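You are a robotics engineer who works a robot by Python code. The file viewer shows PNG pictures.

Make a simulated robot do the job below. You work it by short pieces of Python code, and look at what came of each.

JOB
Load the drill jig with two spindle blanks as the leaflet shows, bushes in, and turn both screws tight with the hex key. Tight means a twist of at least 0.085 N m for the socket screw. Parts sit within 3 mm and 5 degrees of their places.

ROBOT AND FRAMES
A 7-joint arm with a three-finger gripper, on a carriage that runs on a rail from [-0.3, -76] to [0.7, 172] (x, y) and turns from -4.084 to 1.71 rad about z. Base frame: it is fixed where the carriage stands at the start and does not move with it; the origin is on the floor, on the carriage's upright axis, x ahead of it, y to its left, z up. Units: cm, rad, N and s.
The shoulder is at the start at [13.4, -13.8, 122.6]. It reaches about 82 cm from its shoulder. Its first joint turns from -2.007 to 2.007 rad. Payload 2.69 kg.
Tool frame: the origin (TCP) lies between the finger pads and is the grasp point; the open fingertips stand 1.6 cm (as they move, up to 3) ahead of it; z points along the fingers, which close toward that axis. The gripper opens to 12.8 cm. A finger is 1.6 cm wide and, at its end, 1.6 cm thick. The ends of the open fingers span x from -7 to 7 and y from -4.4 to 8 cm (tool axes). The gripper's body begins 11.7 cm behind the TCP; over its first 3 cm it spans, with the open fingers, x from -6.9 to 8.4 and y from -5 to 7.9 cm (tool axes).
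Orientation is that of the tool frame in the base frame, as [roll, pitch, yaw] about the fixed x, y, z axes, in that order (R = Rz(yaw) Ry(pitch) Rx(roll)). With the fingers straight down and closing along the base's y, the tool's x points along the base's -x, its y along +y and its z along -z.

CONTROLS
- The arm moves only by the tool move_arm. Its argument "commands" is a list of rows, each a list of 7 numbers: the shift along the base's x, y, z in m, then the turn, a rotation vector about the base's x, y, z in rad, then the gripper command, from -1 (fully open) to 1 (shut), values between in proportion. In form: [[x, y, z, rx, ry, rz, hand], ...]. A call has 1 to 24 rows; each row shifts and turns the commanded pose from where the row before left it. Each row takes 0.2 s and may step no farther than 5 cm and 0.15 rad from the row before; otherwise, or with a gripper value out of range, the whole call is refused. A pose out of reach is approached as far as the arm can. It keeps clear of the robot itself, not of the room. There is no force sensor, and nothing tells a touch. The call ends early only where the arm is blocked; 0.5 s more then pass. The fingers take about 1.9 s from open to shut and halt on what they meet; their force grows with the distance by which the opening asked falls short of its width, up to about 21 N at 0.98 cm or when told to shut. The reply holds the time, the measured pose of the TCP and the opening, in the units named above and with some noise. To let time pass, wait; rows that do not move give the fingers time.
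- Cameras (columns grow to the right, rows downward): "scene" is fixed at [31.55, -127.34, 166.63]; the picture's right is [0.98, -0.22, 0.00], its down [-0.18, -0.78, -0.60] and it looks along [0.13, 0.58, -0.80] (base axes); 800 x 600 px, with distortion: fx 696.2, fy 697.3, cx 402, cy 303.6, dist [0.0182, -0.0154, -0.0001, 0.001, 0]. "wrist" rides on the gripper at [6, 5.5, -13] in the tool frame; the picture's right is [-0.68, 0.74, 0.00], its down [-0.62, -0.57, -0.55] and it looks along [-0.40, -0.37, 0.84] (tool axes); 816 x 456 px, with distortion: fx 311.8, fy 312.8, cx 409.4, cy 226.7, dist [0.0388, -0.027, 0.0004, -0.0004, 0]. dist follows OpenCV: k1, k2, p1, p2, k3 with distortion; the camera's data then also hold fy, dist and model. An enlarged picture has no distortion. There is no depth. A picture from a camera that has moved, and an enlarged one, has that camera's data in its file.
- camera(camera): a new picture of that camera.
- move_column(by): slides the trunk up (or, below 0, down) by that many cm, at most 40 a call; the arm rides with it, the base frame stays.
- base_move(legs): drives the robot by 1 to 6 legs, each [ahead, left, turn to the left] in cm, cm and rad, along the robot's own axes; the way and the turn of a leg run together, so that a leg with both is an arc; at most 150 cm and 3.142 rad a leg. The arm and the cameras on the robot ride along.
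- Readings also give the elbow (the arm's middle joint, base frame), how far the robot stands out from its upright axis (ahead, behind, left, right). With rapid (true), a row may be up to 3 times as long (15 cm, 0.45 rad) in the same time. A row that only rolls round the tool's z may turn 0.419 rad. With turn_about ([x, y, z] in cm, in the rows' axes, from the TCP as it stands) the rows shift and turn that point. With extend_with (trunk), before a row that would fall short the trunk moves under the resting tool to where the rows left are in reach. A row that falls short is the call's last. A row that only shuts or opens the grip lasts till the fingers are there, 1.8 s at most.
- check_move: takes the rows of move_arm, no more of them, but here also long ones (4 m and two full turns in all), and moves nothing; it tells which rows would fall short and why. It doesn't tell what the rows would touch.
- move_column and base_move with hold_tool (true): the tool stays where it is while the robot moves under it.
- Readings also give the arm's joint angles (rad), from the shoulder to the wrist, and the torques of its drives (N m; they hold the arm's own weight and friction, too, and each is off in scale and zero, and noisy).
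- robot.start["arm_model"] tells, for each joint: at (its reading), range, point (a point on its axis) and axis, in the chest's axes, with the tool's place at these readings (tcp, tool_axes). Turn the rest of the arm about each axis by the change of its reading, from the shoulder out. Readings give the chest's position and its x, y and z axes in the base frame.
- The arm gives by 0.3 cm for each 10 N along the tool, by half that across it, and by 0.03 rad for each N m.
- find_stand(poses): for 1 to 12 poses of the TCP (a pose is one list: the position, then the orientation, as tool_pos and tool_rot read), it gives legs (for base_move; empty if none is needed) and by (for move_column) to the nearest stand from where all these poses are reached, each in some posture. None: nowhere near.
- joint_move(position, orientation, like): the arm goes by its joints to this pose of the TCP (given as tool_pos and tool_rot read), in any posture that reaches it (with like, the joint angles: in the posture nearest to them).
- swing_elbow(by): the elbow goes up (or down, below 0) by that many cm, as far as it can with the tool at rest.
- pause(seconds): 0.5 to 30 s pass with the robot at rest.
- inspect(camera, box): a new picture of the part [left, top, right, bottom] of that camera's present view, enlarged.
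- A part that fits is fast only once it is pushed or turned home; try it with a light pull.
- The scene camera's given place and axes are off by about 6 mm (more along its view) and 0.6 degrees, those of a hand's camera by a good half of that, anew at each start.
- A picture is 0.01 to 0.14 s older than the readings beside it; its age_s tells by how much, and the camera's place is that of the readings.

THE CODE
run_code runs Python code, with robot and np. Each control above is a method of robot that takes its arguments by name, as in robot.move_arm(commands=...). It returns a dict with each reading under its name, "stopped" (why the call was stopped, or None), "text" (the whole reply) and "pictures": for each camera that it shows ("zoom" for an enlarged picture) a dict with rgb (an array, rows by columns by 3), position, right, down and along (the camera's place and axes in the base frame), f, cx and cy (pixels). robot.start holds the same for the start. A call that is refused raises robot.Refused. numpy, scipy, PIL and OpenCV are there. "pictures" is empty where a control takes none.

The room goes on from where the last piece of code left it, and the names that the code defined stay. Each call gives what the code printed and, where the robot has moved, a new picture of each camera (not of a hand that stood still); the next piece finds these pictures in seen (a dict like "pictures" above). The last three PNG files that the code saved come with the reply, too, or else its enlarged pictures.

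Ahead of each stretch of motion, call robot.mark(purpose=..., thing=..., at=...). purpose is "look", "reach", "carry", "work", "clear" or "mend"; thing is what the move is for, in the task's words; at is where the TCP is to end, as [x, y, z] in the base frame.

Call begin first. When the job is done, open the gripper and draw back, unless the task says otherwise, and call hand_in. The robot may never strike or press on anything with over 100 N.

Request:
begin()

```text
The code runs in /workdir/runs/start0.
time_s: 0.0
tool_pos: [10.42, -47.6, 115.56]
tool_rot: [-3.141, 0.001, -3.14]
grip_width: 12.8
joint angles: [1.08, 0.578, 0.288, 1.761, -0.358, 1.286, -2.016]
joint torques: [-0.27, -0.91, -11.23, -3.88, 0.31, 0.23, 0.04]
elbow: [12.35, -25.23, 151.12]
trunk travel left (down, up): [-86.3, 12.7]
robot x, y, heading: [-0.09, -0.07, 0.003]
stands out: [21.9, 21.9, 193.1, 97.0]
chest position: [-0.1, 0.06, 124.74]
chest axes: [[1.0, 0.0, 0.0], [0.0, 1.0, 0.0], [0.0, 0.0, 1.0]]
at 0 s; pictures: scene, wrist
```

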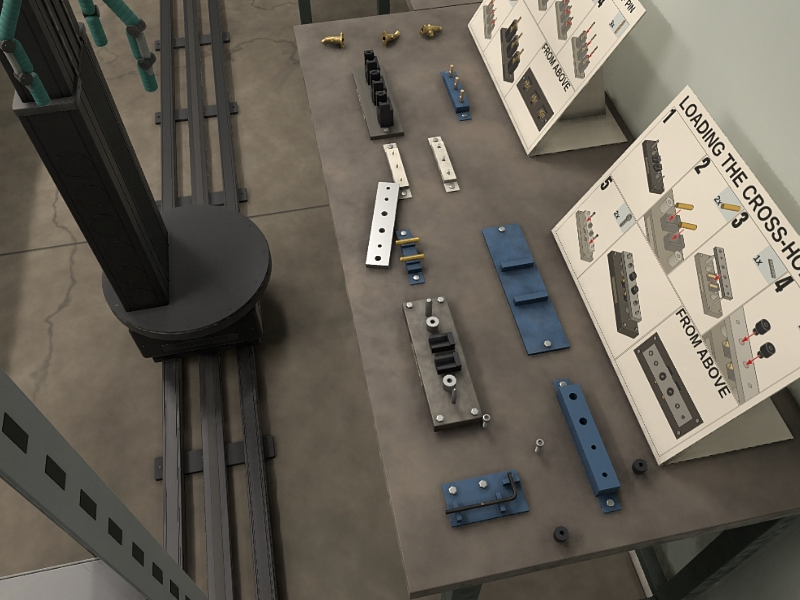

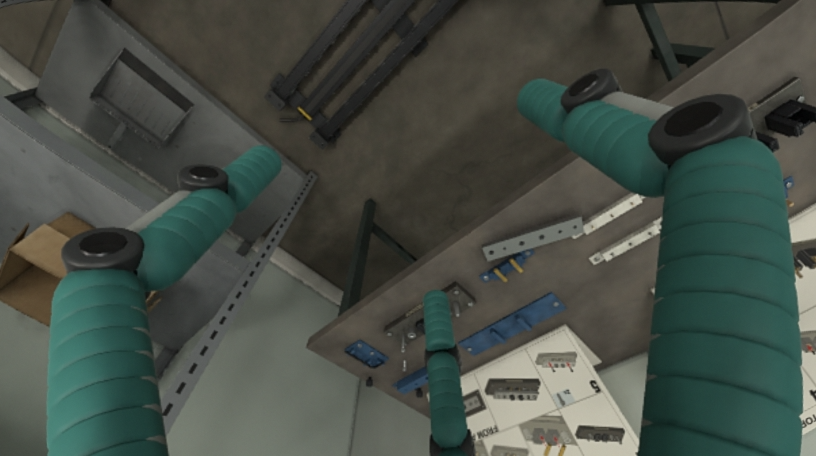

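```python
print(robot.start.keys())
print(robot.start['arm_model'])
print(robot.start['text'])
from PIL import Image
def zoom(cam, box, name):
    r = robot.inspect(camera=cam, box=box)
    p = r['pictures']['zoom']
    Image.fromarray(p['rgb']).save(name)
    return p
z1=zoom('scene',[540,70,800,330],'a.png')
z2=zoom('scene',[560,230,800,470],'b.png')
print({k:v for k,v in z1.items() if k!='rgb'}, z1['rgb'].shape)
z3=zoom('scene',[350,170,650,550],'c.png')
```

```text
dict_keys(['stopped', 'text', 'time_s', 'tool_pos', 'tool_rot', 'grip_width', 'joint angles', 'joint torques', 'elbow', 'trunk travel left (down, up)', 'robot x, y, heading', 'stands out', 'chest position', 'chest axes', 'pictures', 'arm_model'])
{'at': [1.08018, 0.5777, 0.28815, 1.76156, -0.35849, 1.28578, -2.01638], 'range': [[-1.95477, 1.95477], [-2.35619, 2.35619], [-0.31416, 2.70526], [0.03491, 2.56563], [-2.86234, 2.86234], [-2.86234, 2.86234], [-3.00197, 3.00197]], 'point': [[6.0, 0.0, -10.0], [13.4, -13.85, -2.0], [13.4, -13.85, 0.0], [12.39, -25.33, 26.54], [11.68, -33.54, 26.22], [10.46, -47.55, 18.91], [10.46, -47.55, 11.91]], 'axis': [[0.0, 0.0, -1.0], [0.0, 0.0, -1.0], [0.9962, -0.087, 0.0], [0.9962, -0.087, 0.0], [-0.0772, -0.8841, -0.4609], [0.7814, -0.3732, -0.5001], [0.0, -0.0001, -1.0]], 'slides': [False, False, False, False, False, False, False], 'tcp': [10.46, -47.56, -9.09], 'tool_axes': [[-1.0, -0.0001, 0.0], [-0.0001, 1.0, -0.0001], [0.0, -0.0001, -1.0]]}
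time_s: 0.0
tool_pos: [10.42, -47.6, 115.56]
tool_rot: [-3.141, 0.001, -3.14]
grip_width: 12.8
joint angles: [1.08, 0.578, 0.288, 1.761, -0.358, 1.286, -2.016]
joint torques: [-0.27, -0.91, -11.23, -3.88, 0.31, 0.23, 0.04]
elbow: [12.35, -25.23, 151.12]
trunk travel left (down, up): [-86.3, 12.7]
robot x, y, heading: [-0.09, -0.07, 0.003]
stands out: [21.9, 21.9, 193.1, 97.0]
chest position: [-0.1, 0.06, 124.74]
chest axes: [[1.0, 0.0, 0.0], [0.0, 1.0, 0.0], [0.0, 0.0, 1.0]]
{'position': array([  31.55, -127.34,  166.63]), 'right': array([ 0.9756, -0.2197,  0.    ]), 'down': array([-0.1764, -0.7837, -0.5956]), 'along': array([ 0.1308,  0.581 , -0.8033]), 'f': 1617.9, 'cx': -140.4, 'cy': 540.4, 'age_s': 0.09} (602, 800, 3)
at 0 s; pictures: a.png, b.png, c.png
```

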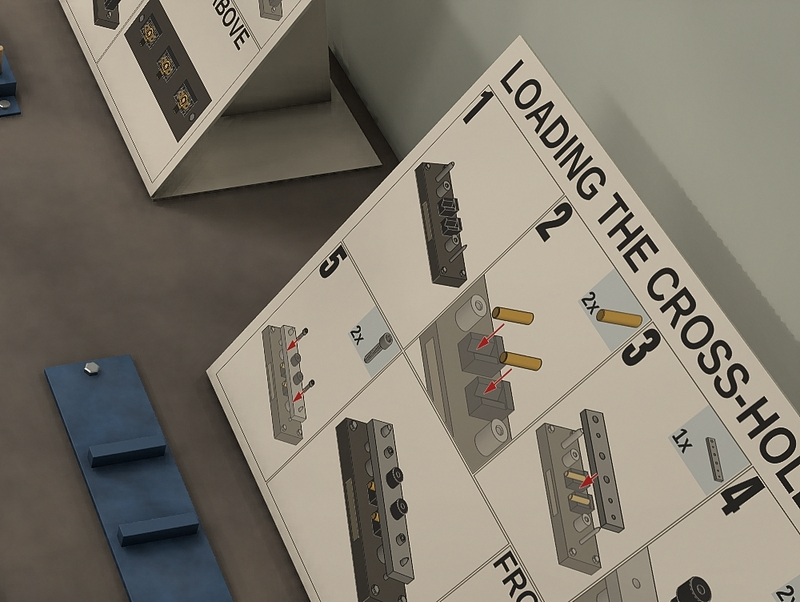

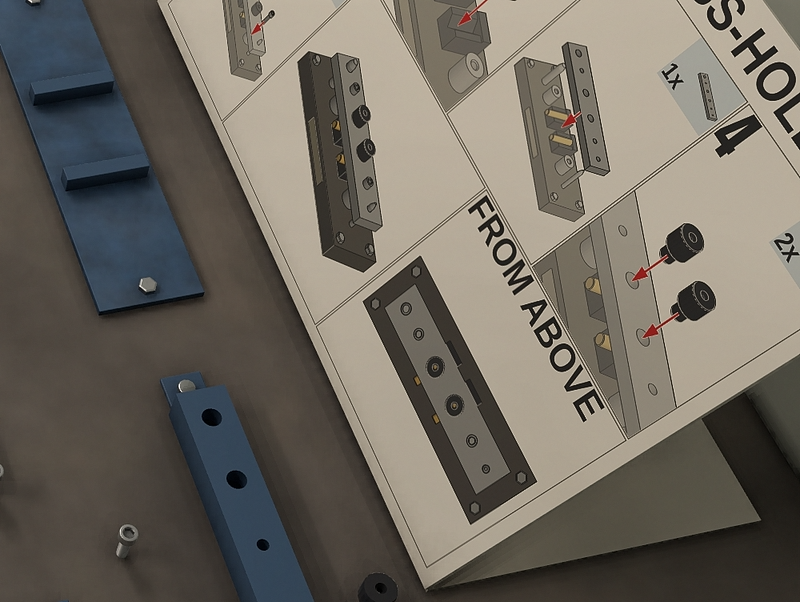

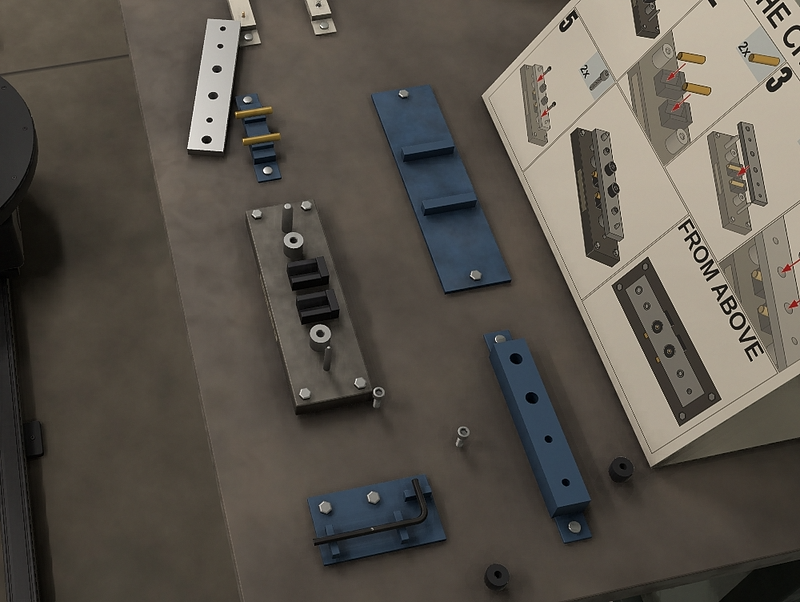

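```python
z4=zoom('scene',[385,285,518,385+50],'a.png')
z5=zoom('scene',[340,170,470,290],'b.png')
z6=zoom('scene',[430,400,600,550],'c.png')
```

```text
at 0 s; pictures: a.png, b.png, c.png
```

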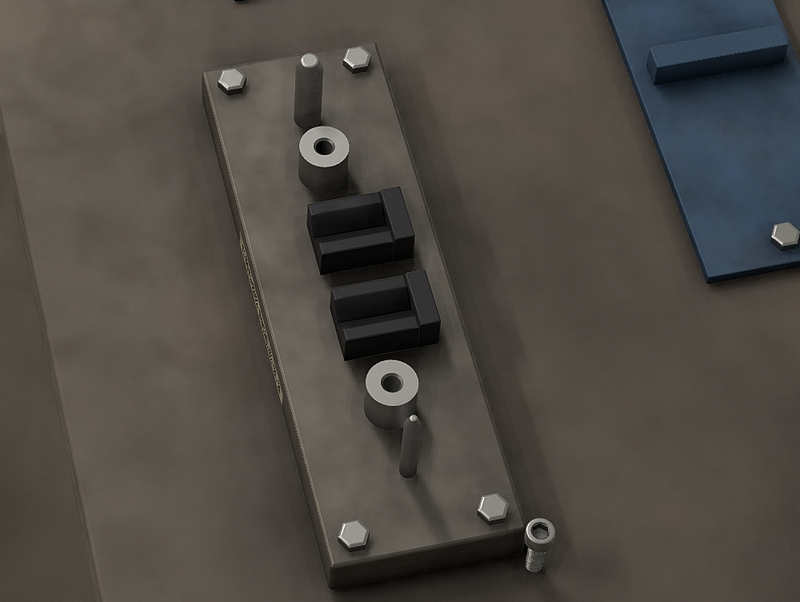

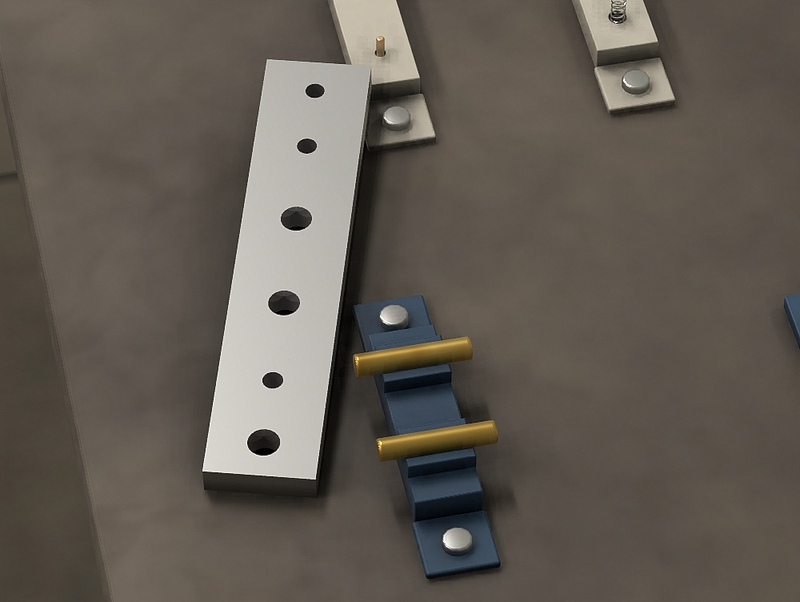

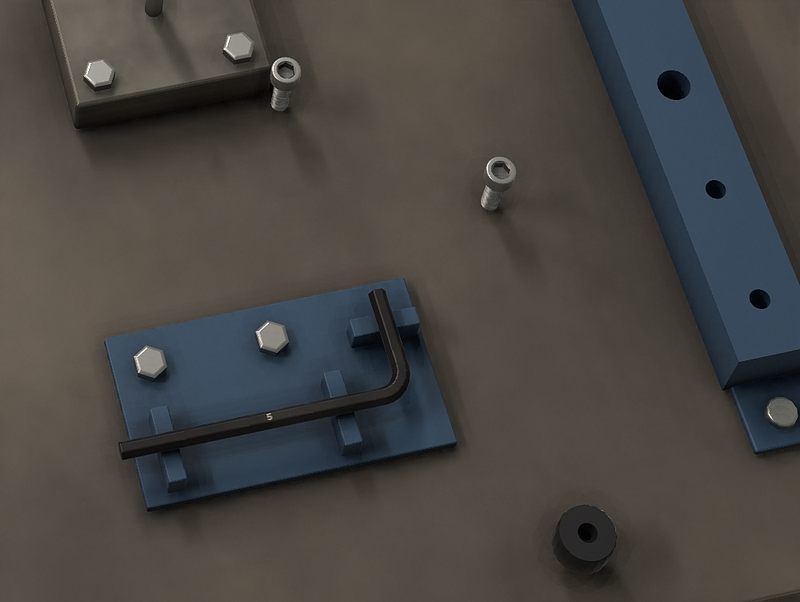

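```python
z7=zoom('scene',[610,320,740,450],'a.png')
z8=zoom('scene',[630,165,760,330],'b.png')
z9=zoom('scene',[560,190,690,345],'c.png')
```

```text
at 0 s; pictures: a.png, b.png, c.png
```

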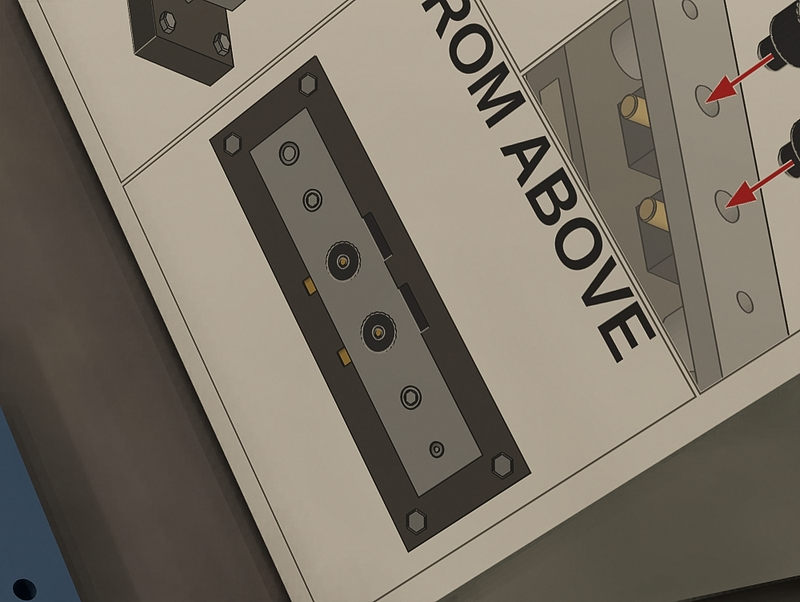

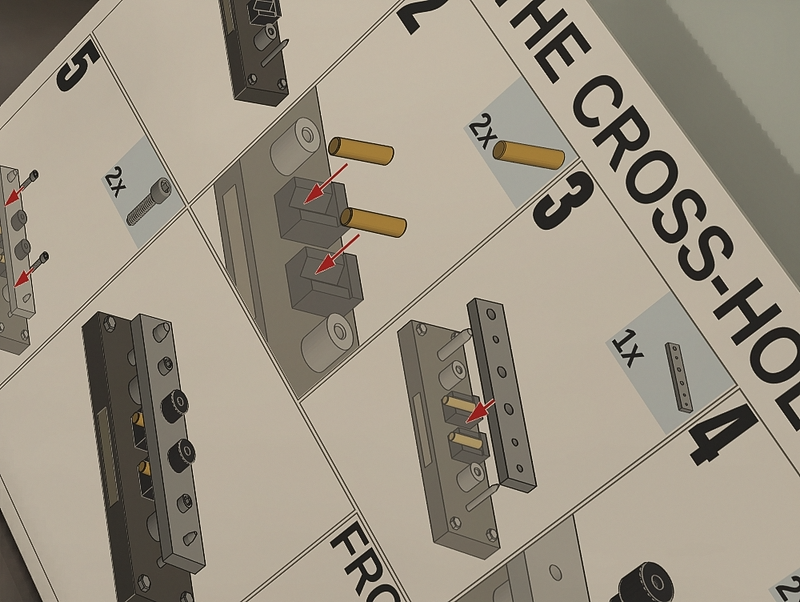

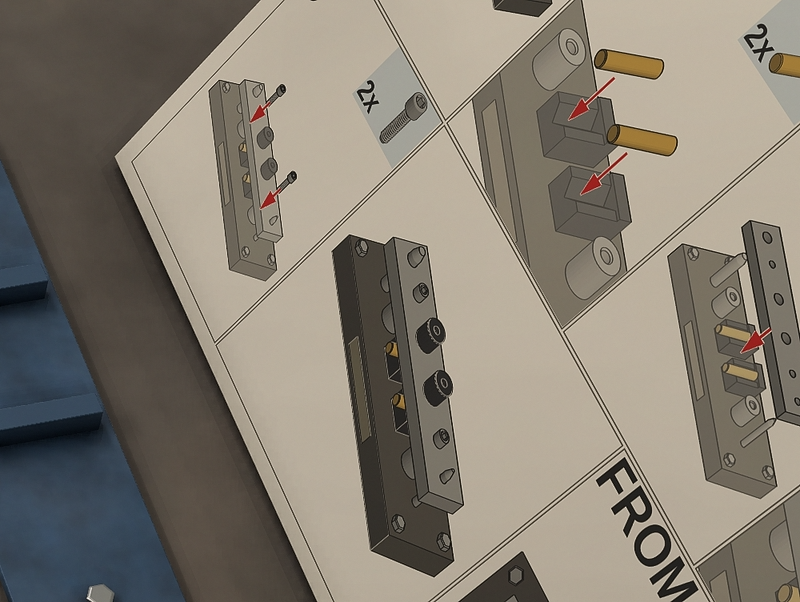

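```python
z10=zoom('scene',[570,420,703,520],'a.png')
z11=zoom('scene',[520,500,600,560],'b.png')
z12=zoom('scene',[720,280,800,420],'c.png')
```

```text
at 0 s; pictures: a.png, b.png, c.png
```

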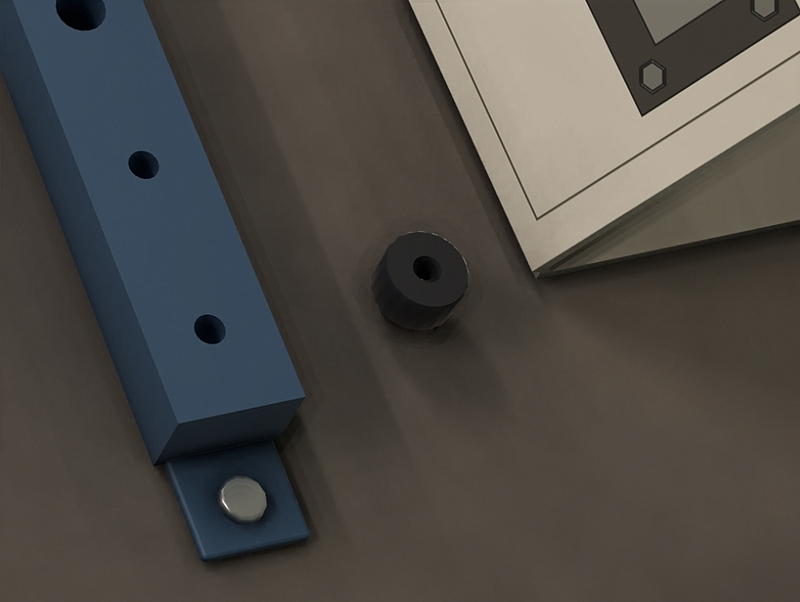

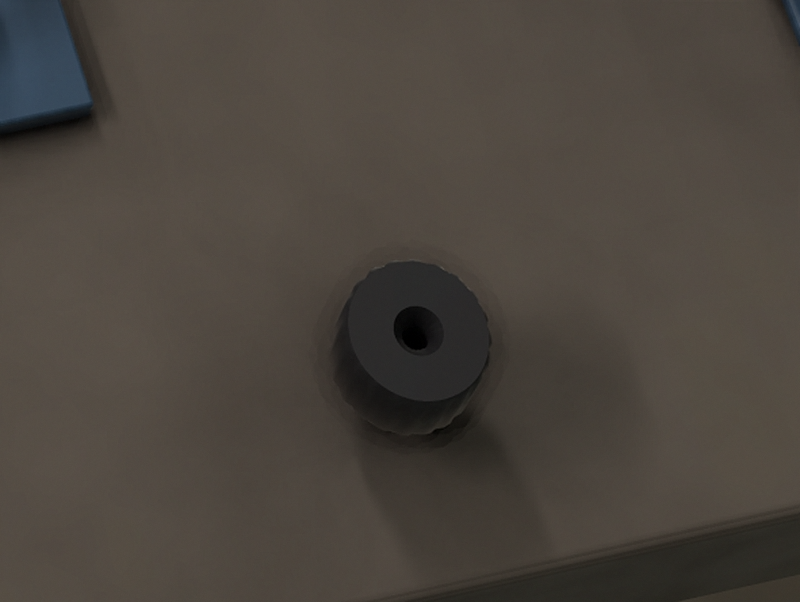

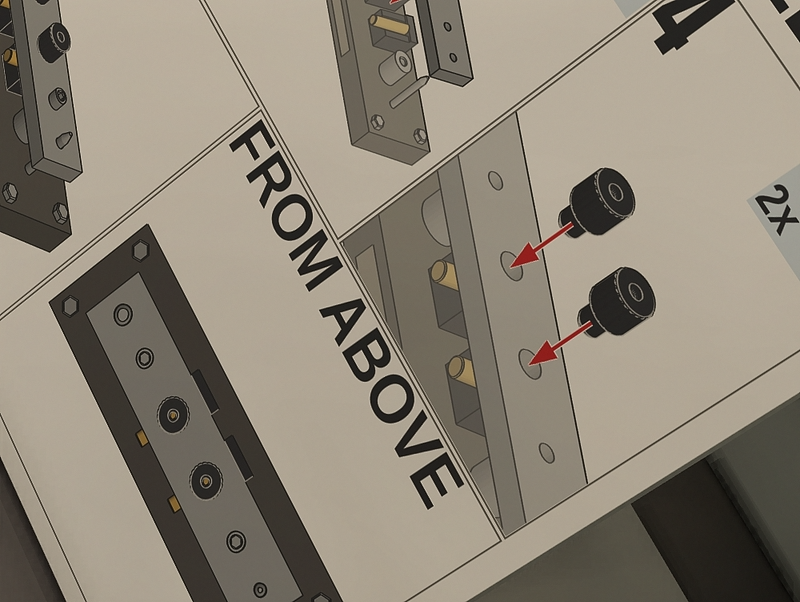

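```python
w1=zoom('wrist',[330,260,500,400],'a.png')
w2=zoom('wrist',[460,180,660,340],'b.png')
print({k:v for k,v in w1.items() if k!='rgb'}, w1['rgb'].shape)
print({k:v for k,v in robot.start['pictures']['wrist'].items() if k!='rgb'})
print({k:v for k,v in robot.start['pictures']['scene'].items() if k!='rgb'})
```

```text
{'position': array([  4.55, -42.01, 128.62]), 'right': array([6.777e-01, 7.353e-01, 2.000e-04]), 'down': array([ 0.615 , -0.5669,  0.548 ]), 'along': array([ 0.4032, -0.3713, -0.8365]), 'f': 1022.4, 'cx': 389.5, 'cy': -108.6, 'age_s': 0.049} (453, 816, 3)
{'position': array([  4.55, -42.01, 128.62]), 'right': array([6.777e-01, 7.353e-01, 2.000e-04]), 'down': array([ 0.615 , -0.5669,  0.548 ]), 'along': array([ 0.4032, -0.3713, -0.8365]), 'f': 311.8, 'cx': 409.4, 'cy': 226.7, 'fy': 312.8, 'dist': array([ 0.0388, -0.027 ,  0.0004, -0.0004,  0.    ]), 'model': 'radial', 'age_s': 0.049}
{'position': array([  31.55, -127.34,  166.63]), 'right': array([ 0.9756, -0.2197,  0.    ]), 'down': array([-0.1764, -0.7837, -0.5956]), 'along': array([ 0.1308,  0.581 , -0.8033]), 'f': 696.2, 'cx': 402.0, 'cy': 303.6, 'fy': 697.3, 'dist': array([ 0.0182, -0.0154, -0.0001,  0.001 ,  0.    ]), 'model': 'radial', 'age_s': 0.09}
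at 0 s; pictures: a.png, b.png
```

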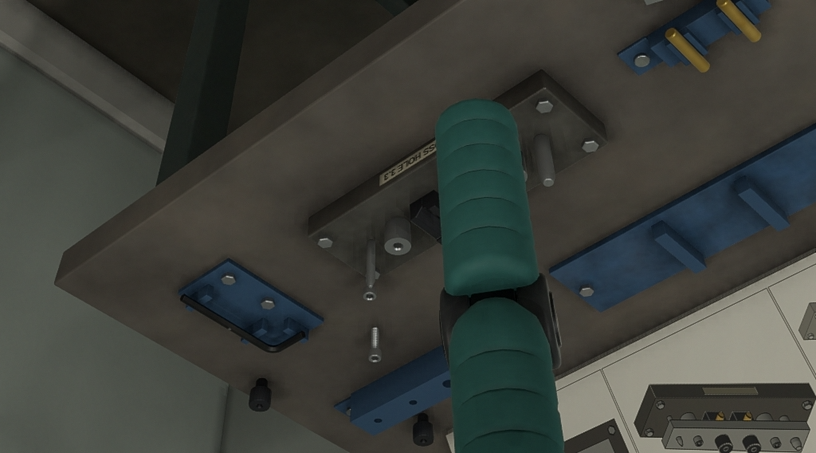

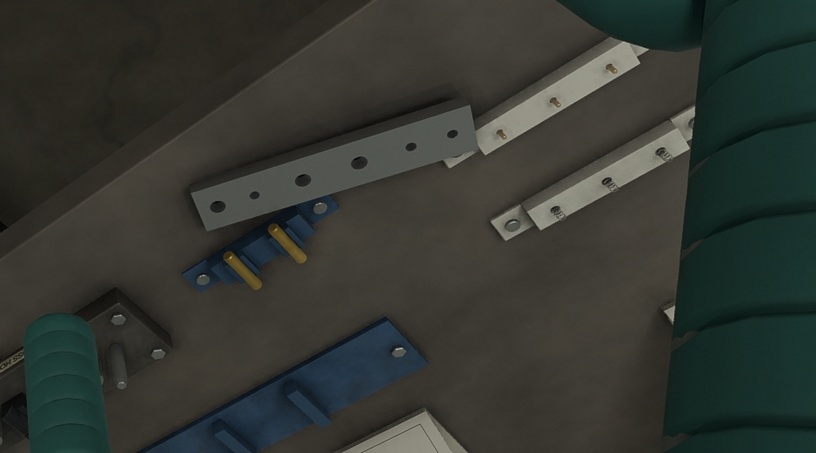

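```python
import cv2
from scipy.spatial.transform import Rotation as Rot
np.set_printoptions(precision=3, suppress=True, linewidth=150)
def ray(p,u,v):
    if 'dist' in p and p.get('dist') is not None:
        K=np.array([[p['f'],0,p['cx']],[0,p.get('fy',p['f']),p['cy']],[0,0,1]])
        x,y=cv2.undistortPoints(np.array([[[u,v]]],float),K,np.array(p['dist'],float))[0,0]
    else:
        x=(u-p['cx'])/p['f']; y=(v-p['cy'])/p.get('fy',p['f'])
    d=x*np.array(p['right'])+y*np.array(p['down'])+np.array(p['along'])
    return np.array(p['position'],float), d/np.linalg.norm(d)
def proj(p,X):
    d=np.array(X,float)-p['position']
    x=d@p['right']/(d@p['along']); y=d@p['down']/(d@p['along'])
    if 'dist' in p and p.get('dist') is not None:
        k1,k2,p1,p2,k3=p['dist']; r2=x*x+y*y; s=1+k1*r2+k2*r2*r2+k3*r2**3
        x,y=x*s+2*p1*x*y+p2*(r2+2*x*x), y*s+p1*(r2+2*y*y)+2*p2*x*y
    return np.array([p['cx']+p['f']*x, p['cy']+p.get('fy',p['f'])*y])
def onz(p,u,v,z):
    o,d=ray(p,u,v); return o+d*(z-o[2])/d[2]
def tri(*obs):
    A=np.zeros((3,3));b=np.zeros(3);R=[]
    for p,u,v in obs:
        o,d=ray(p,u,v);M=np.eye(3)-np.outer(d,d);A+=M;b+=M@o;R.append((o,M))
    X=np.linalg.solve(A,b)
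    return X,[round(float(np.linalg.norm(M@(X-o))),3) for o,M in R]
C={'boltA':((z4,231,80),(w1,545,105)),'boltB':((z4,357,58),(w1,590,146)),'boltC':((z4,353,533),(w1,325,242)),
'bigpin':((z4,309,61),(w1,548,182)),'post2':((z4,392,382),(w1,398,246)),'s1':((z4,540,530),(w1,369,296)),'s2':((z6,501,170),(w1,375,358)),
's2foot':((z6,490,204),(w1,375,329)),
'kb1':((z6,149,361),(w1,228,279)),'kb2':((z6,271,336),(w1,268,304)),'bush1':((z6,587,532),(w1,259,405)),'bush2':((z10,426,268),(w1,423,440)),
'h1':((z5,264,442),(w2,217,206)),'h2':((z5,273,380),(w2,254,195)),'h3':((z5,284,302),(w2,303,180)),'h4':((z5,296,218),(w2,359,163)),'h5':((z5,307,146),(w2,411,147)),'h6':((z5,315,91),(w2,452,134)),
'rb1':((z5,457,540),(w2,203,280)),'rb2':((z5,394,316),(w2,320,208)),
'bl1a':((z5,380,450),(w2,229,257)),'bl1b':((z5,495,432),(w2,258,286)),'bl2a':((z5,357,366),(w2,274,229)),'bl2b':((z5,470,348),(w2,302,259))}
for k,v in C.items(): print(k,*tri(*v))
```

```text
boltA [ 46.203 -66.561  81.609] [0.274, 0.274]
boltB [ 51.096 -66.655  81.68 ] [0.265, 0.265]
boltC [ 45.912 -86.04   81.945] [0.215, 0.215]
bigpin [ 48.6   -68.776  85.019] [0.241, 0.241]
post2 [ 48.448 -81.417  83.258] [0.202, 0.202]
s1 [ 51.982 -87.523  82.411] [0.186, 0.186]
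s2 [ 57.847 -92.505  82.389] [0.109, 0.109]
s2foot [ 57.861 -92.556  79.889] [0.11, 0.11]
kb1 [ 45.164 -95.612  80.621] [0.188, 0.188]
kb2 [ 49.248 -95.64   80.608] [0.138, 0.138]
bush1 [  56.529 -104.197   82.084] [0.084, 0.084]
bush2 [ 69.627 -98.059  81.953] [0.063, 0.063]
h1 [ 43.467 -55.593  80.48 ] [0.386, 0.386]
h2 [ 44.276 -53.172  80.601] [0.375, 0.375]
h3 [ 45.309 -50.028  80.743] [0.368, 0.368]
h4 [ 46.458 -46.544  80.914] [0.366, 0.366]
h5 [ 47.516 -43.406  81.014] [0.356, 0.356]
h6 [ 48.314 -40.97   81.103] [0.369, 0.369]
rb1 [ 48.761 -60.447  80.019] [0.29, 0.29]
rb2 [ 48.935 -50.611  79.842] [0.334, 0.334]
bl1a [ 46.98  -57.354  81.343] [0.263, 0.263]
bl1b [ 50.741 -57.394  81.293] [0.26, 0.26]
bl2a [ 47.041 -53.667  81.258] [0.273, 0.273]
bl2b [ 50.79  -53.706  81.211] [0.299, 0.299]
at 0 s; pictures: none, as the robot has not moved
```

```python
f1=zoom('scene',[0,0,180,135],'a.png')
k1=zoom('scene',[430,455,545,540],'b.png')
k2=zoom('wrist',[330,325,430,400],'c.png')
S0=robot.start['pictures']['scene'];W0=robot.start['pictures']['wrist']
print('shelf foot',onz(W0,312,175,0),'rail end',onz(W0,305,115,2))
for n,uv in {'tableNL':(408,598),'tableFL':(294,26),'leaf_bl':(659,464),'leaf_tl':(552,231)}.items(): print(n,onz(S0,*uv,79.7))
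```

```text
shelf foot [  17.216 -112.321    0.   ] rail end [ -0.356 -92.938   2.   ]
tableNL [  36.888 -106.794   79.7  ]
tableFL [39.174 14.712 79.7  ]
leaf_bl [ 73.084 -97.688  79.7  ]
leaf_tl [ 73.642 -55.203  79.7  ]
at 0 s; pictures: a.png, b.png, c.png
```

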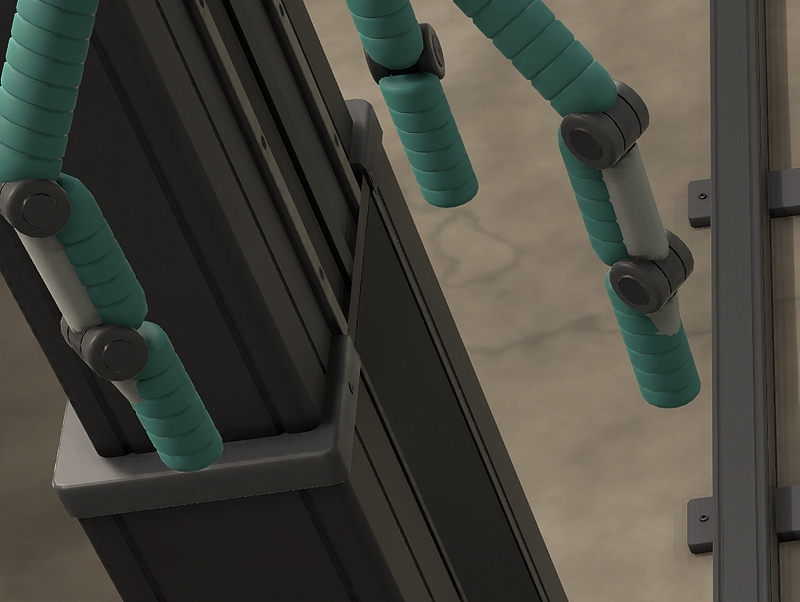

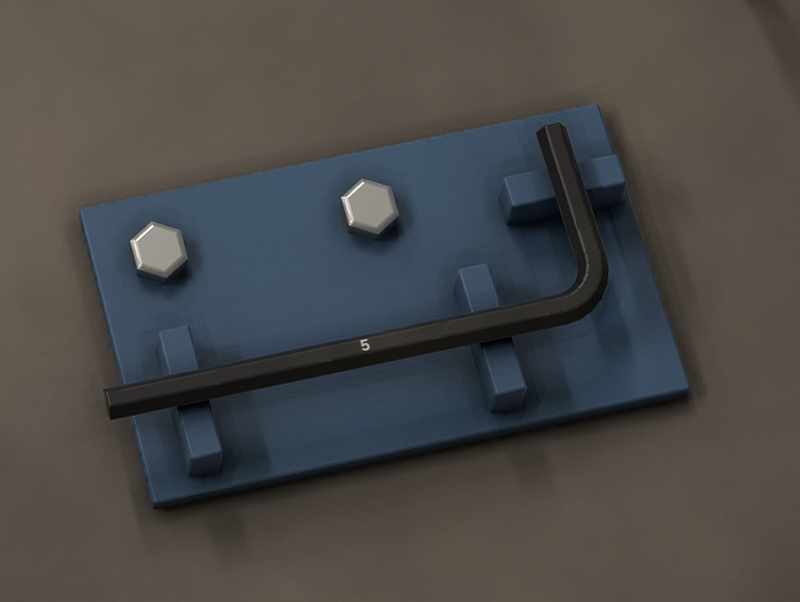

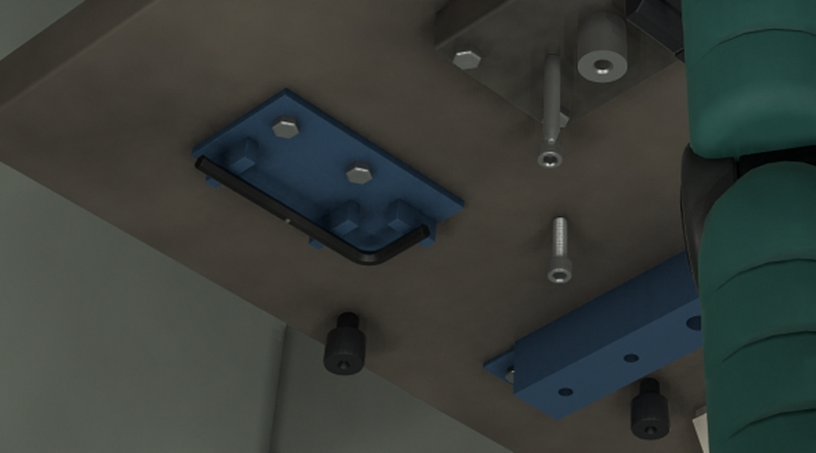

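```python
print('key tip',*tri((k1,110,403),(k2,202,163)));print('key 5',*tri((k1,365,345),(k2,288,221)));print('key short',*tri((k1,551,130),(k2,424,232)))
print('holder corner',*tri((k1,81,211),(k2,286,92)),*tri((k1,598,104),(k2,464,203)))
# shelf upright
for uv in [(0,410),(100,510),(200,598)]:
    o,d=ray(S0,*uv); t=(17.2-o[0])/d[0]; print('upright',o+t*d)
AM=robot.start['arm_model']
def fk(q,chest=np.array([0,0,124.7]),Rc=np.eye(3),pts=False):
    R=np.eye(3);t=np.zeros(3);P=[]
    for i in range(7):
        a=np.array(AM['axis'][i]);a=a/np.linalg.norm(a);p=np.array(AM['point'][i])
        P.append(chest+Rc@(R@p+t))
        Ri=Rot.from_rotvec(a*(q[i]-AM['at'][i])).as_matrix()
        t=t+R@(p-Ri@p);R=R@Ri
    pos=chest+Rc@(R@np.array(AM['tcp'])+t);Rt=Rc@R@np.array(AM['tool_axes']).T
    return (pos,Rt,np.array(P)) if pts else (pos,Rt)
R0=np.diag([-1.,1,-1])
def Rpsi(deg): return Rot.from_euler('z',deg,degrees=True).as_matrix()@R0
def eul(R): return list(Rot.from_matrix(R).as_euler('xyz'))
poses=[[48.9,-53.7,84]+eul(Rpsi(0)),[46,-48.3,83]+eul(Rpsi(70)),[48.5,-76,86]+eul(Rpsi(0)),[69.6,-98,83.5]+eul(Rpsi(0)),[56.5,-104.2,83.5]+eul(Rpsi(0)),[48,-99,83.5]+eul(Rpsi(0)),[48.5,-76,96]+eul(Rpsi(0))]
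r=robot.find_stand(poses=poses);print(r['text'])
r=robot.find_stand(poses=poses[:3]+poses[4:]);print(r['text'])
```

```text
key tip [ 43.502 -98.538  81.638] [0.121, 0.121]
key 5 [ 48.205 -98.597  81.861] [0.122, 0.122]
key short [ 52.763 -95.362  81.606] [0.142, 0.142]
holder corner [ 44.059 -94.424  80.146] [0.188, 0.188] [ 54.148 -94.489  80.018] [0.186, 0.186]
upright [  17.2   -108.901  138.612]
upright [  17.2   -108.76   125.728]
upright [  17.2  -107.35   99.68]
legs: None
by: None
legs: [[-0.27, -67.88, 0.0], [0.0, 0.0, 0.262]]
by: -10.0
at 0 s; pictures: scene, wrist
```

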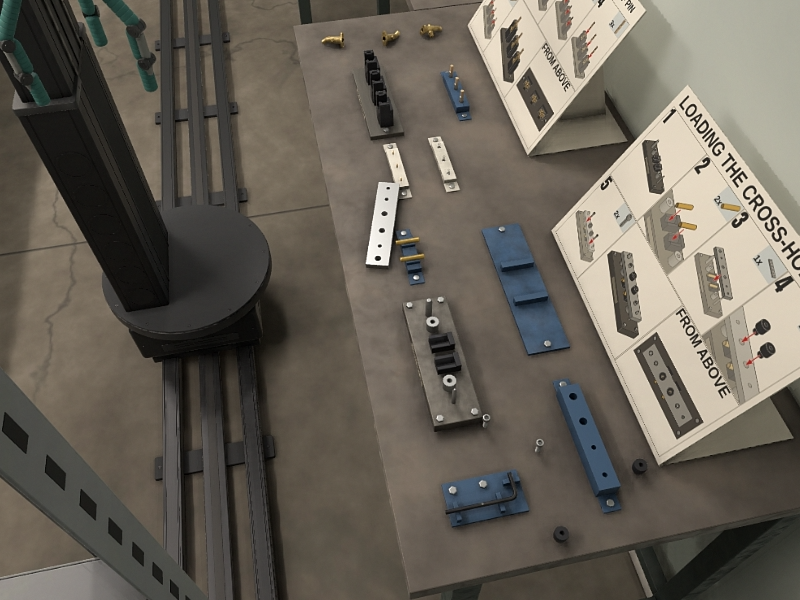

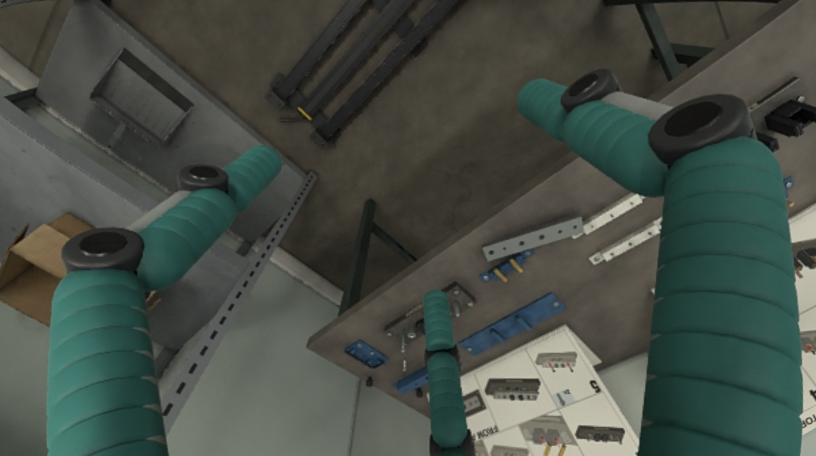

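```python
from scipy.optimize import least_squares
RNG=np.array(AM['range'])
def ik(pos,R,q0,chest,Rc=np.eye(3),w=0.01):
    def f(q):
        p,Rt=fk(q,chest,Rc)
        return np.r_[p-pos,30*Rot.from_matrix(Rt@R.T).as_rotvec(),w*(q-q0)]
    s=least_squares(f,np.clip(q0,RNG[:,0]+1e-3,RNG[:,1]-1e-3),bounds=(RNG[:,0],RNG[:,1]))
    return s.x,np.linalg.norm(s.fun[:6])
def Rz(a): return Rot.from_euler('z',a).as_matrix()
for hd in [0,-0.2,-0.3]:
  for cz in [124.7,115,110]:
    q,e=ik(np.array([69.6,-98,83.5]),Rpsi(0),np.array([0.2,0,0.8,1,0,1,0.]),np.array([-0.3,-76,cz]),Rz(hd))
    print(hd,cz,q,round(e,2))
for lean in [0,3,6,10]:
    R=Rot.from_rotvec(np.radians(lean)*np.array([-0.3,-0.95,0])).as_matrix()@Rpsi(0)
    print(lean,R[:,2],robot.find_stand(poses=[[69.6,-98,83.5]+eul(R)])['text'].replace('\n',' '))
    print('  all',robot.find_stand(poses=poses[:3]+poses[4:]+[[69.6,-98,83.5]+eul(R)])['text'].replace('\n',' '))
```

```text
0 124.7 [ 0.332 -0.     1.701  0.271 -0.385  1.362 -0.716] 0.76
0 115 [ 0.341 -0.012  1.391  0.552 -0.406  1.42  -0.735] 0.0
0 110 [ 0.342 -0.014  1.283  0.577 -0.445  1.524 -0.773] 0.0
-0.2 124.7 [ 0.114 -0.     1.701  0.271 -0.387  1.366 -0.701] 0.57
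-0.2 115 [ 0.151 -0.048  1.363  0.614 -0.39   1.376 -0.693] 0.0
-0.2 110 [ 0.153 -0.05   1.257  0.635 -0.43   1.483 -0.732] 0.0
-0.3 124.7 [ 0.005 -0.     1.701  0.271 -0.387  1.367 -0.692] 0.54
-0.3 115 [ 0.056 -0.066  1.361  0.619 -0.389  1.372 -0.679] 0.0
-0.3 110 [ 0.058 -0.068  1.255  0.64  -0.428  1.48  -0.718] 0.0
0 [ 0.  0. -1.] legs: None by: None
  all legs: None by: None
3 [ 0.05  -0.016 -0.999] legs: None by: None
  all legs: None by: None
6 [ 0.099 -0.031 -0.995] legs: [[-0.3, -75.7, 0.0], [0.0, 0.0, 0.524]] by: -10.0
  all legs: [[-0.3, -75.7, 0.0], [0.0, 0.0, 0.524]] by: -10.0
10 [ 0.165 -0.052 -0.985] legs: [[-0.3, -75.7, 0.0], [0.0, 0.0, 0.262]] by: -10.0
  all legs: [[-0.3, -75.7, 0.0], [0.0, 0.0, 0.524]] by: -10.0
at 0 s; pictures: scene, wrist
```

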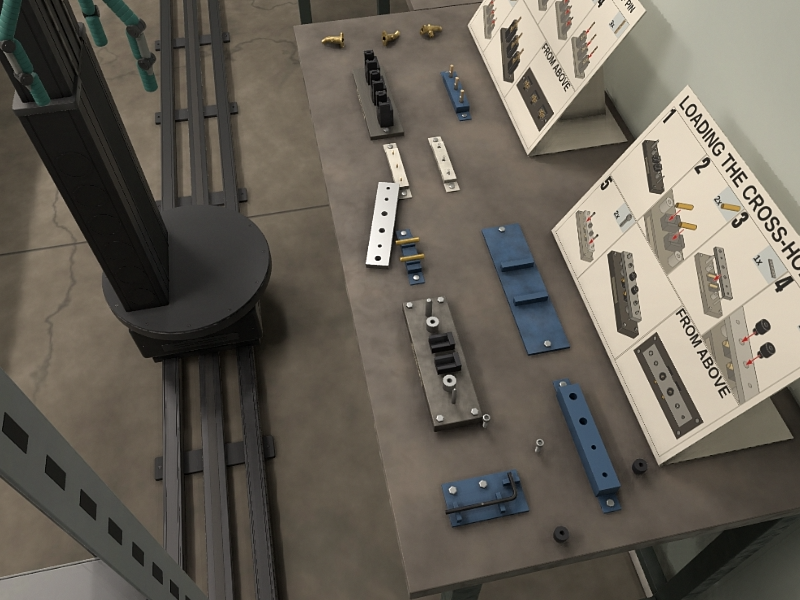

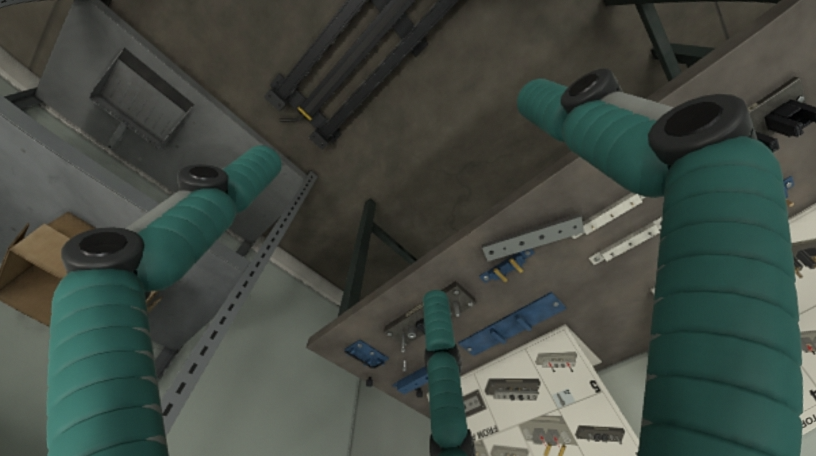

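```python
from scipy.spatial.transform import Slerp
class St: pass
G=St(); G.p=np.array([10.46,-47.52,115.6]); G.R=R0.copy(); G.w=12.8; G.last=robot.start
LOG=[]
def gcmd(w): return float(np.clip(1-2*w/12.8,-1,1))
def Rm(r): return Rot.from_euler('xyz',r['tool_rot']).as_matrix()
def rows_from(seq):
    rows=[];p=G.p;R=G.R
    for pp,RR,w in seq:
        rows.append([float(x) for x in np.r_[(pp-p)/100,Rot.from_matrix(RR@R.T).as_rotvec(),gcmd(w)]]);p=pp;R=RR
    return rows
def show(r):
    print('t',r['time_s'],'pos',np.array(r['tool_pos']),'cmd',G.p,'drot',Rot.from_matrix(Rm(r)@G.R.T).as_rotvec(),'w',r['grip_width'],'stopped',r['stopped'])
    print('  q',np.array(r['joint angles']),'tau',np.array(r['joint torques']),'elbow',r['elbow'],'chest',r['chest position'])
def run(seq,**kw):
    for i in range(0,len(seq),24):
        s=seq[i:i+24]
        r=robot.move_arm(commands=rows_from(s),**kw)
        G.p,G.R,G.w=np.array(s[-1][0],float),s[-1][1],s[-1][2];G.last=r;LOG.append(r)
        if r['stopped']: print(r['text']);break
    show(r);return r
def line(p=None,R=None,w=None,n=None,v=4.0,om=0.13,start=None,ease=True):
    p0,Ra,w0=start if start else (G.p,G.R,G.w)
    p=p0 if p is None else np.array(p,float);R=Ra if R is None else R;w=w0 if w is None else w
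    rv=Rot.from_matrix(R@Ra.T).as_rotvec()
    if n is None: n=int(max(1,np.ceil(max(np.linalg.norm(p-p0)/v,np.linalg.norm(rv)/om))))
    return [(p0+(p-p0)*s,Rot.from_rotvec(rv*s).as_matrix()@Ra,w0+(w-w0)*s) for s in np.arange(1,n+1)/n]
def chk(seq):
    r=robot.check_move(commands=rows_from(seq[:24]));print(r['text'])
seq=line([46,-46,107],w=3.6)
print(len(seq));chk(seq)
```

```text
10
every row is in reach
at 0 s; pictures: scene, wrist
```

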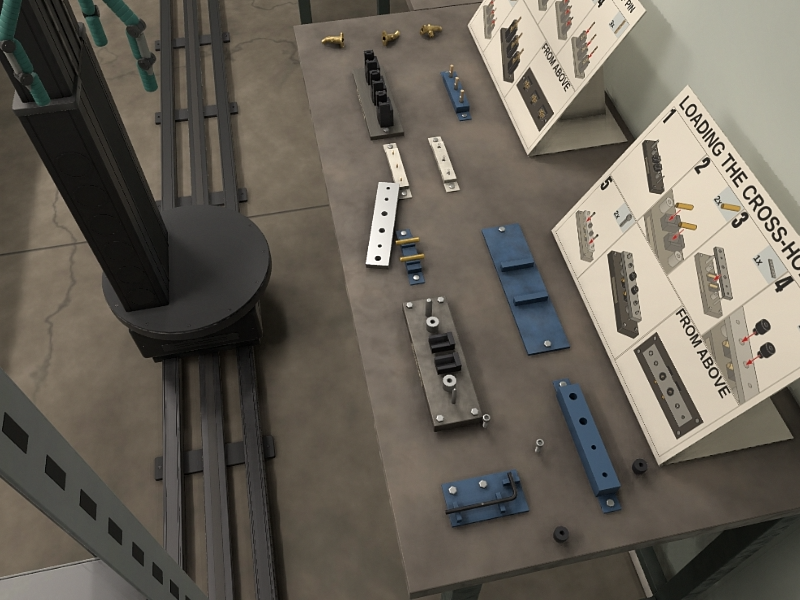

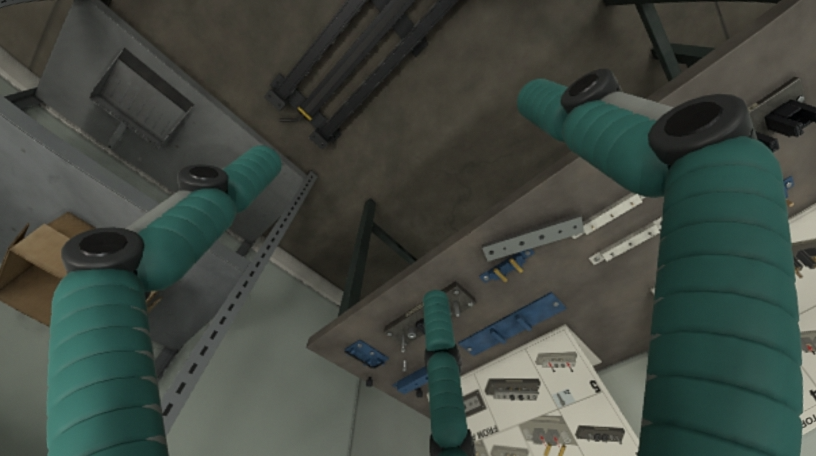

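```python
import os,pickle
def mosaic(cam,box,k=5.0):
    W,H=(800,600) if cam=='scene' else (816,456)
    f0=696.2 if cam=='scene' else 311.8
    tw,th=W/k,H/k
    l,t,r_,b=box
    nx=int(np.ceil((r_-l)/(tw*0.92)));ny=int(np.ceil((b-t)/(th*0.92)))
    xs=np.linspace(l,max(l,r_-tw),nx) if nx>1 else [l]; ys=np.linspace(t,max(t,b-th),ny) if ny>1 else [t]
    tiles=[]
    for y in ys:
        for x in xs:
            x=min(x,W-tw);y=min(y,H-th)
            tiles.append(robot.inspect(camera=cam,box=[int(x),int(y),int(x+tw),int(y+th)])['pictures']['zoom'])
    F=f0*k
    x0=min((0-p['cx'])/p['f'] for p in tiles);x1=max((p['rgb'].shape[1]-1-p['cx'])/p['f'] for p in tiles)
    y0=min((0-p['cy'])/p['f'] for p in tiles);y1=max((p['rgb'].shape[0]-1-p['cy'])/p['f'] for p in tiles)
    cx,cy=-x0*F,-y0*F;w,h=int((x1-x0)*F),int((y1-y0)*F)
    acc=np.zeros((h,w,3),np.float32);cnt=np.zeros((h,w,1),np.float32)
    for p in tiles:
        s=F/p['f'];M=np.array([[s,0,cx-s*p['cx']],[0,s,cy-s*p['cy']]])
        m=np.zeros(p['rgb'].shape[:2],np.float32);m[2:-2,2:-2]=1
        m=cv2.warpAffine(m,M,(w,h))[...,None]
        acc+=cv2.warpAffine(p['rgb'].astype(np.float32),M,(w,h),flags=cv2.INTER_CUBIC)*m;cnt+=m
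    out={k_:np.mean([p[k_] for p in tiles],axis=0) for k_ in ['position','right','down','along']}
    out.update(rgb=np.clip(acc/np.maximum(cnt,1e-3),0,255).astype(np.uint8),f=F,cx=cx,cy=cy,cam=cam)
    return out
import time;t0=time.time()
MS0=mosaic('scene',[340,120,690,570],6);MW0=mosaic('wrist',[330,190,620,410],5)
MW0['tool']=(np.array(robot.start['tool_pos']),Rm(robot.start))
print(time.time()-t0,MS0['rgb'].shape,MW0['rgb'].shape)
Image.fromarray(MS0['rgb']).resize((700,900)).save('a.png');Image.fromarray(MW0['rgb']).save('b.png')
```

```text
37.9003427028656 (2692, 2092, 3) (1085, 1442, 3)
at 0 s; pictures: a.png, b.png
```

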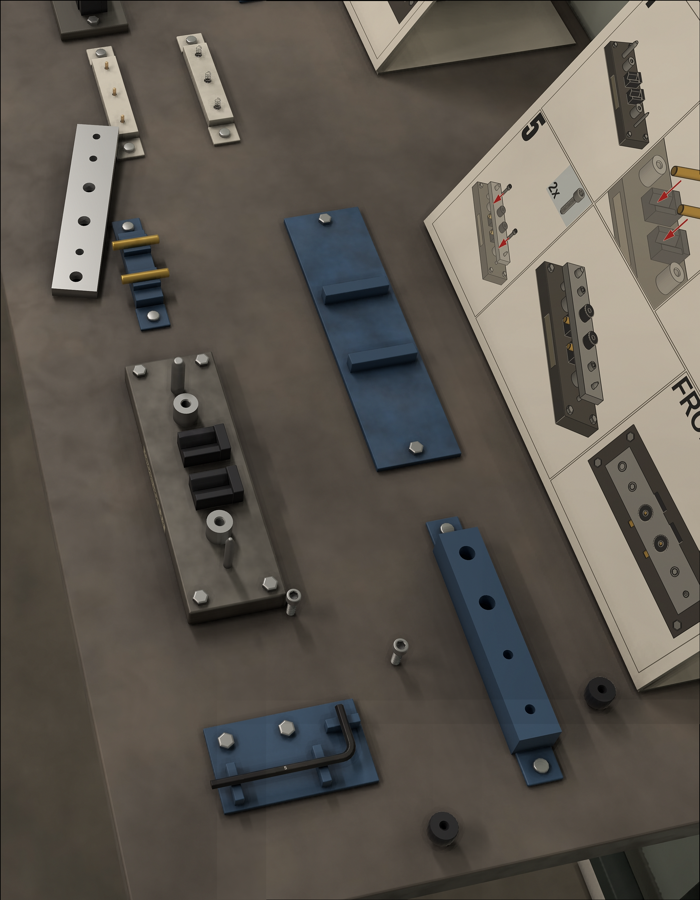

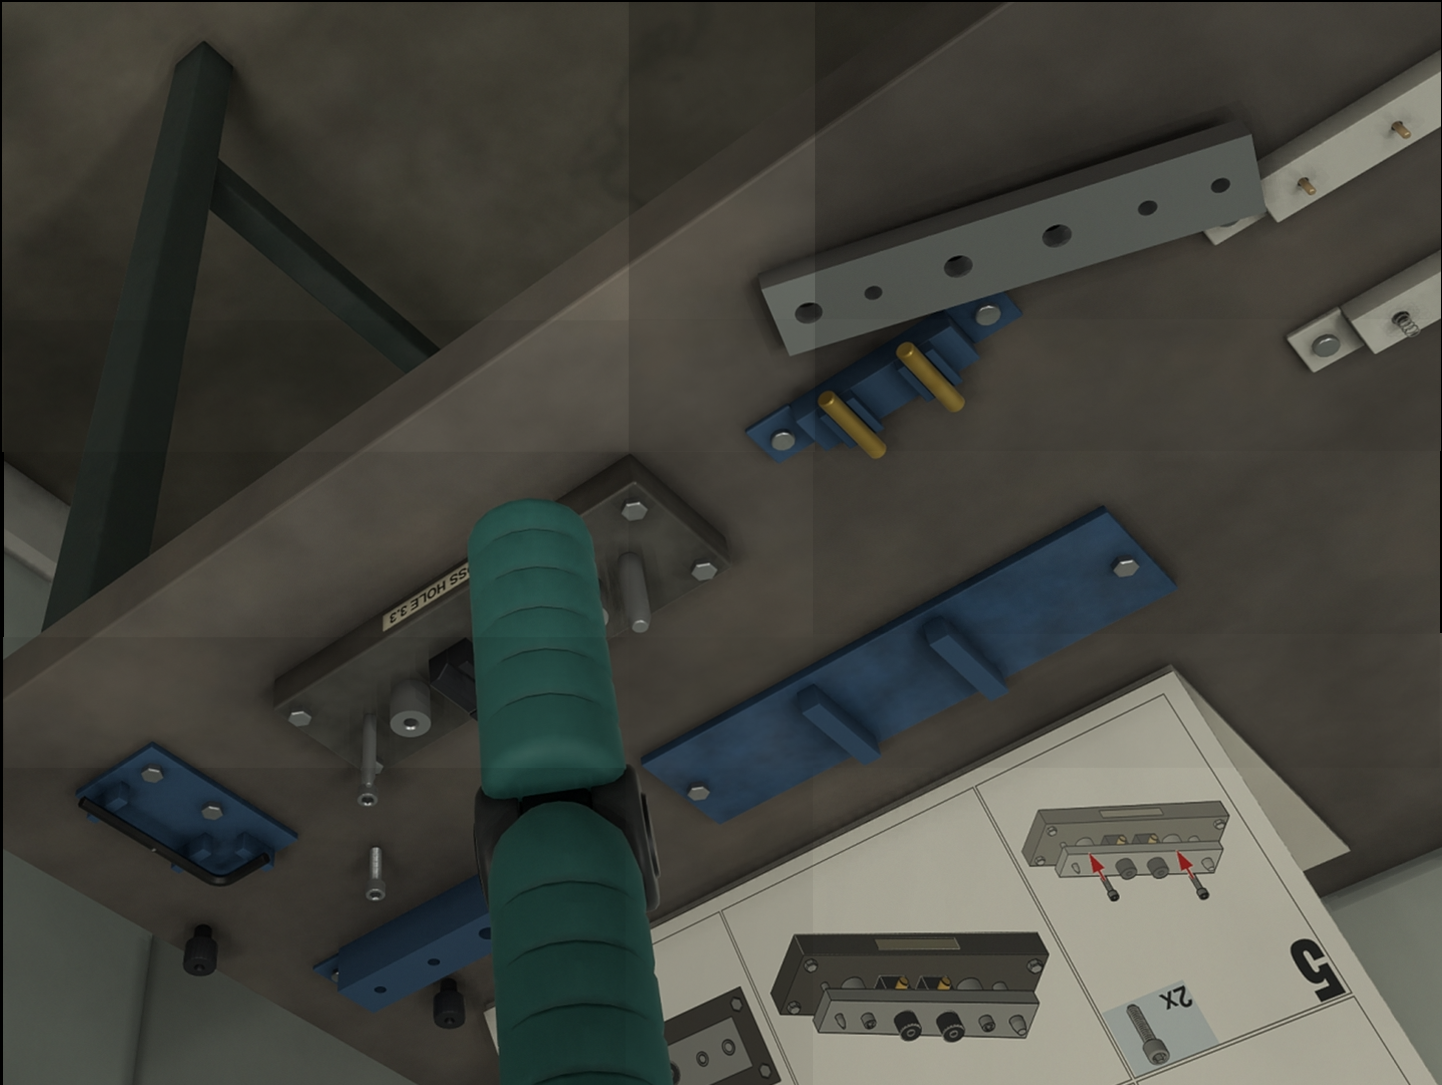

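```python
robot.mark(purpose='reach',thing='spindle blank',at=[48.9,-57.6,84])
r=run(line([46,-47,107],w=3.0))
```

```text
t 3.2 pos [ 46.11 -47.19 106.97] cmd [ 46. -47. 107.] drot [ 0.003 -0.003 -0.005] w 2.95 stopped None
  q [ 0.695  0.232  0.841  1.145 -0.38   1.363 -1.311] tau [  0.1   -0.94 -17.37  -4.06   0.29   0.14   0.03] elbow [32.28, -29.07, 141.22] chest [-0.08, 0.06, 124.74]
at 3 s; pictures: scene, wrist
```

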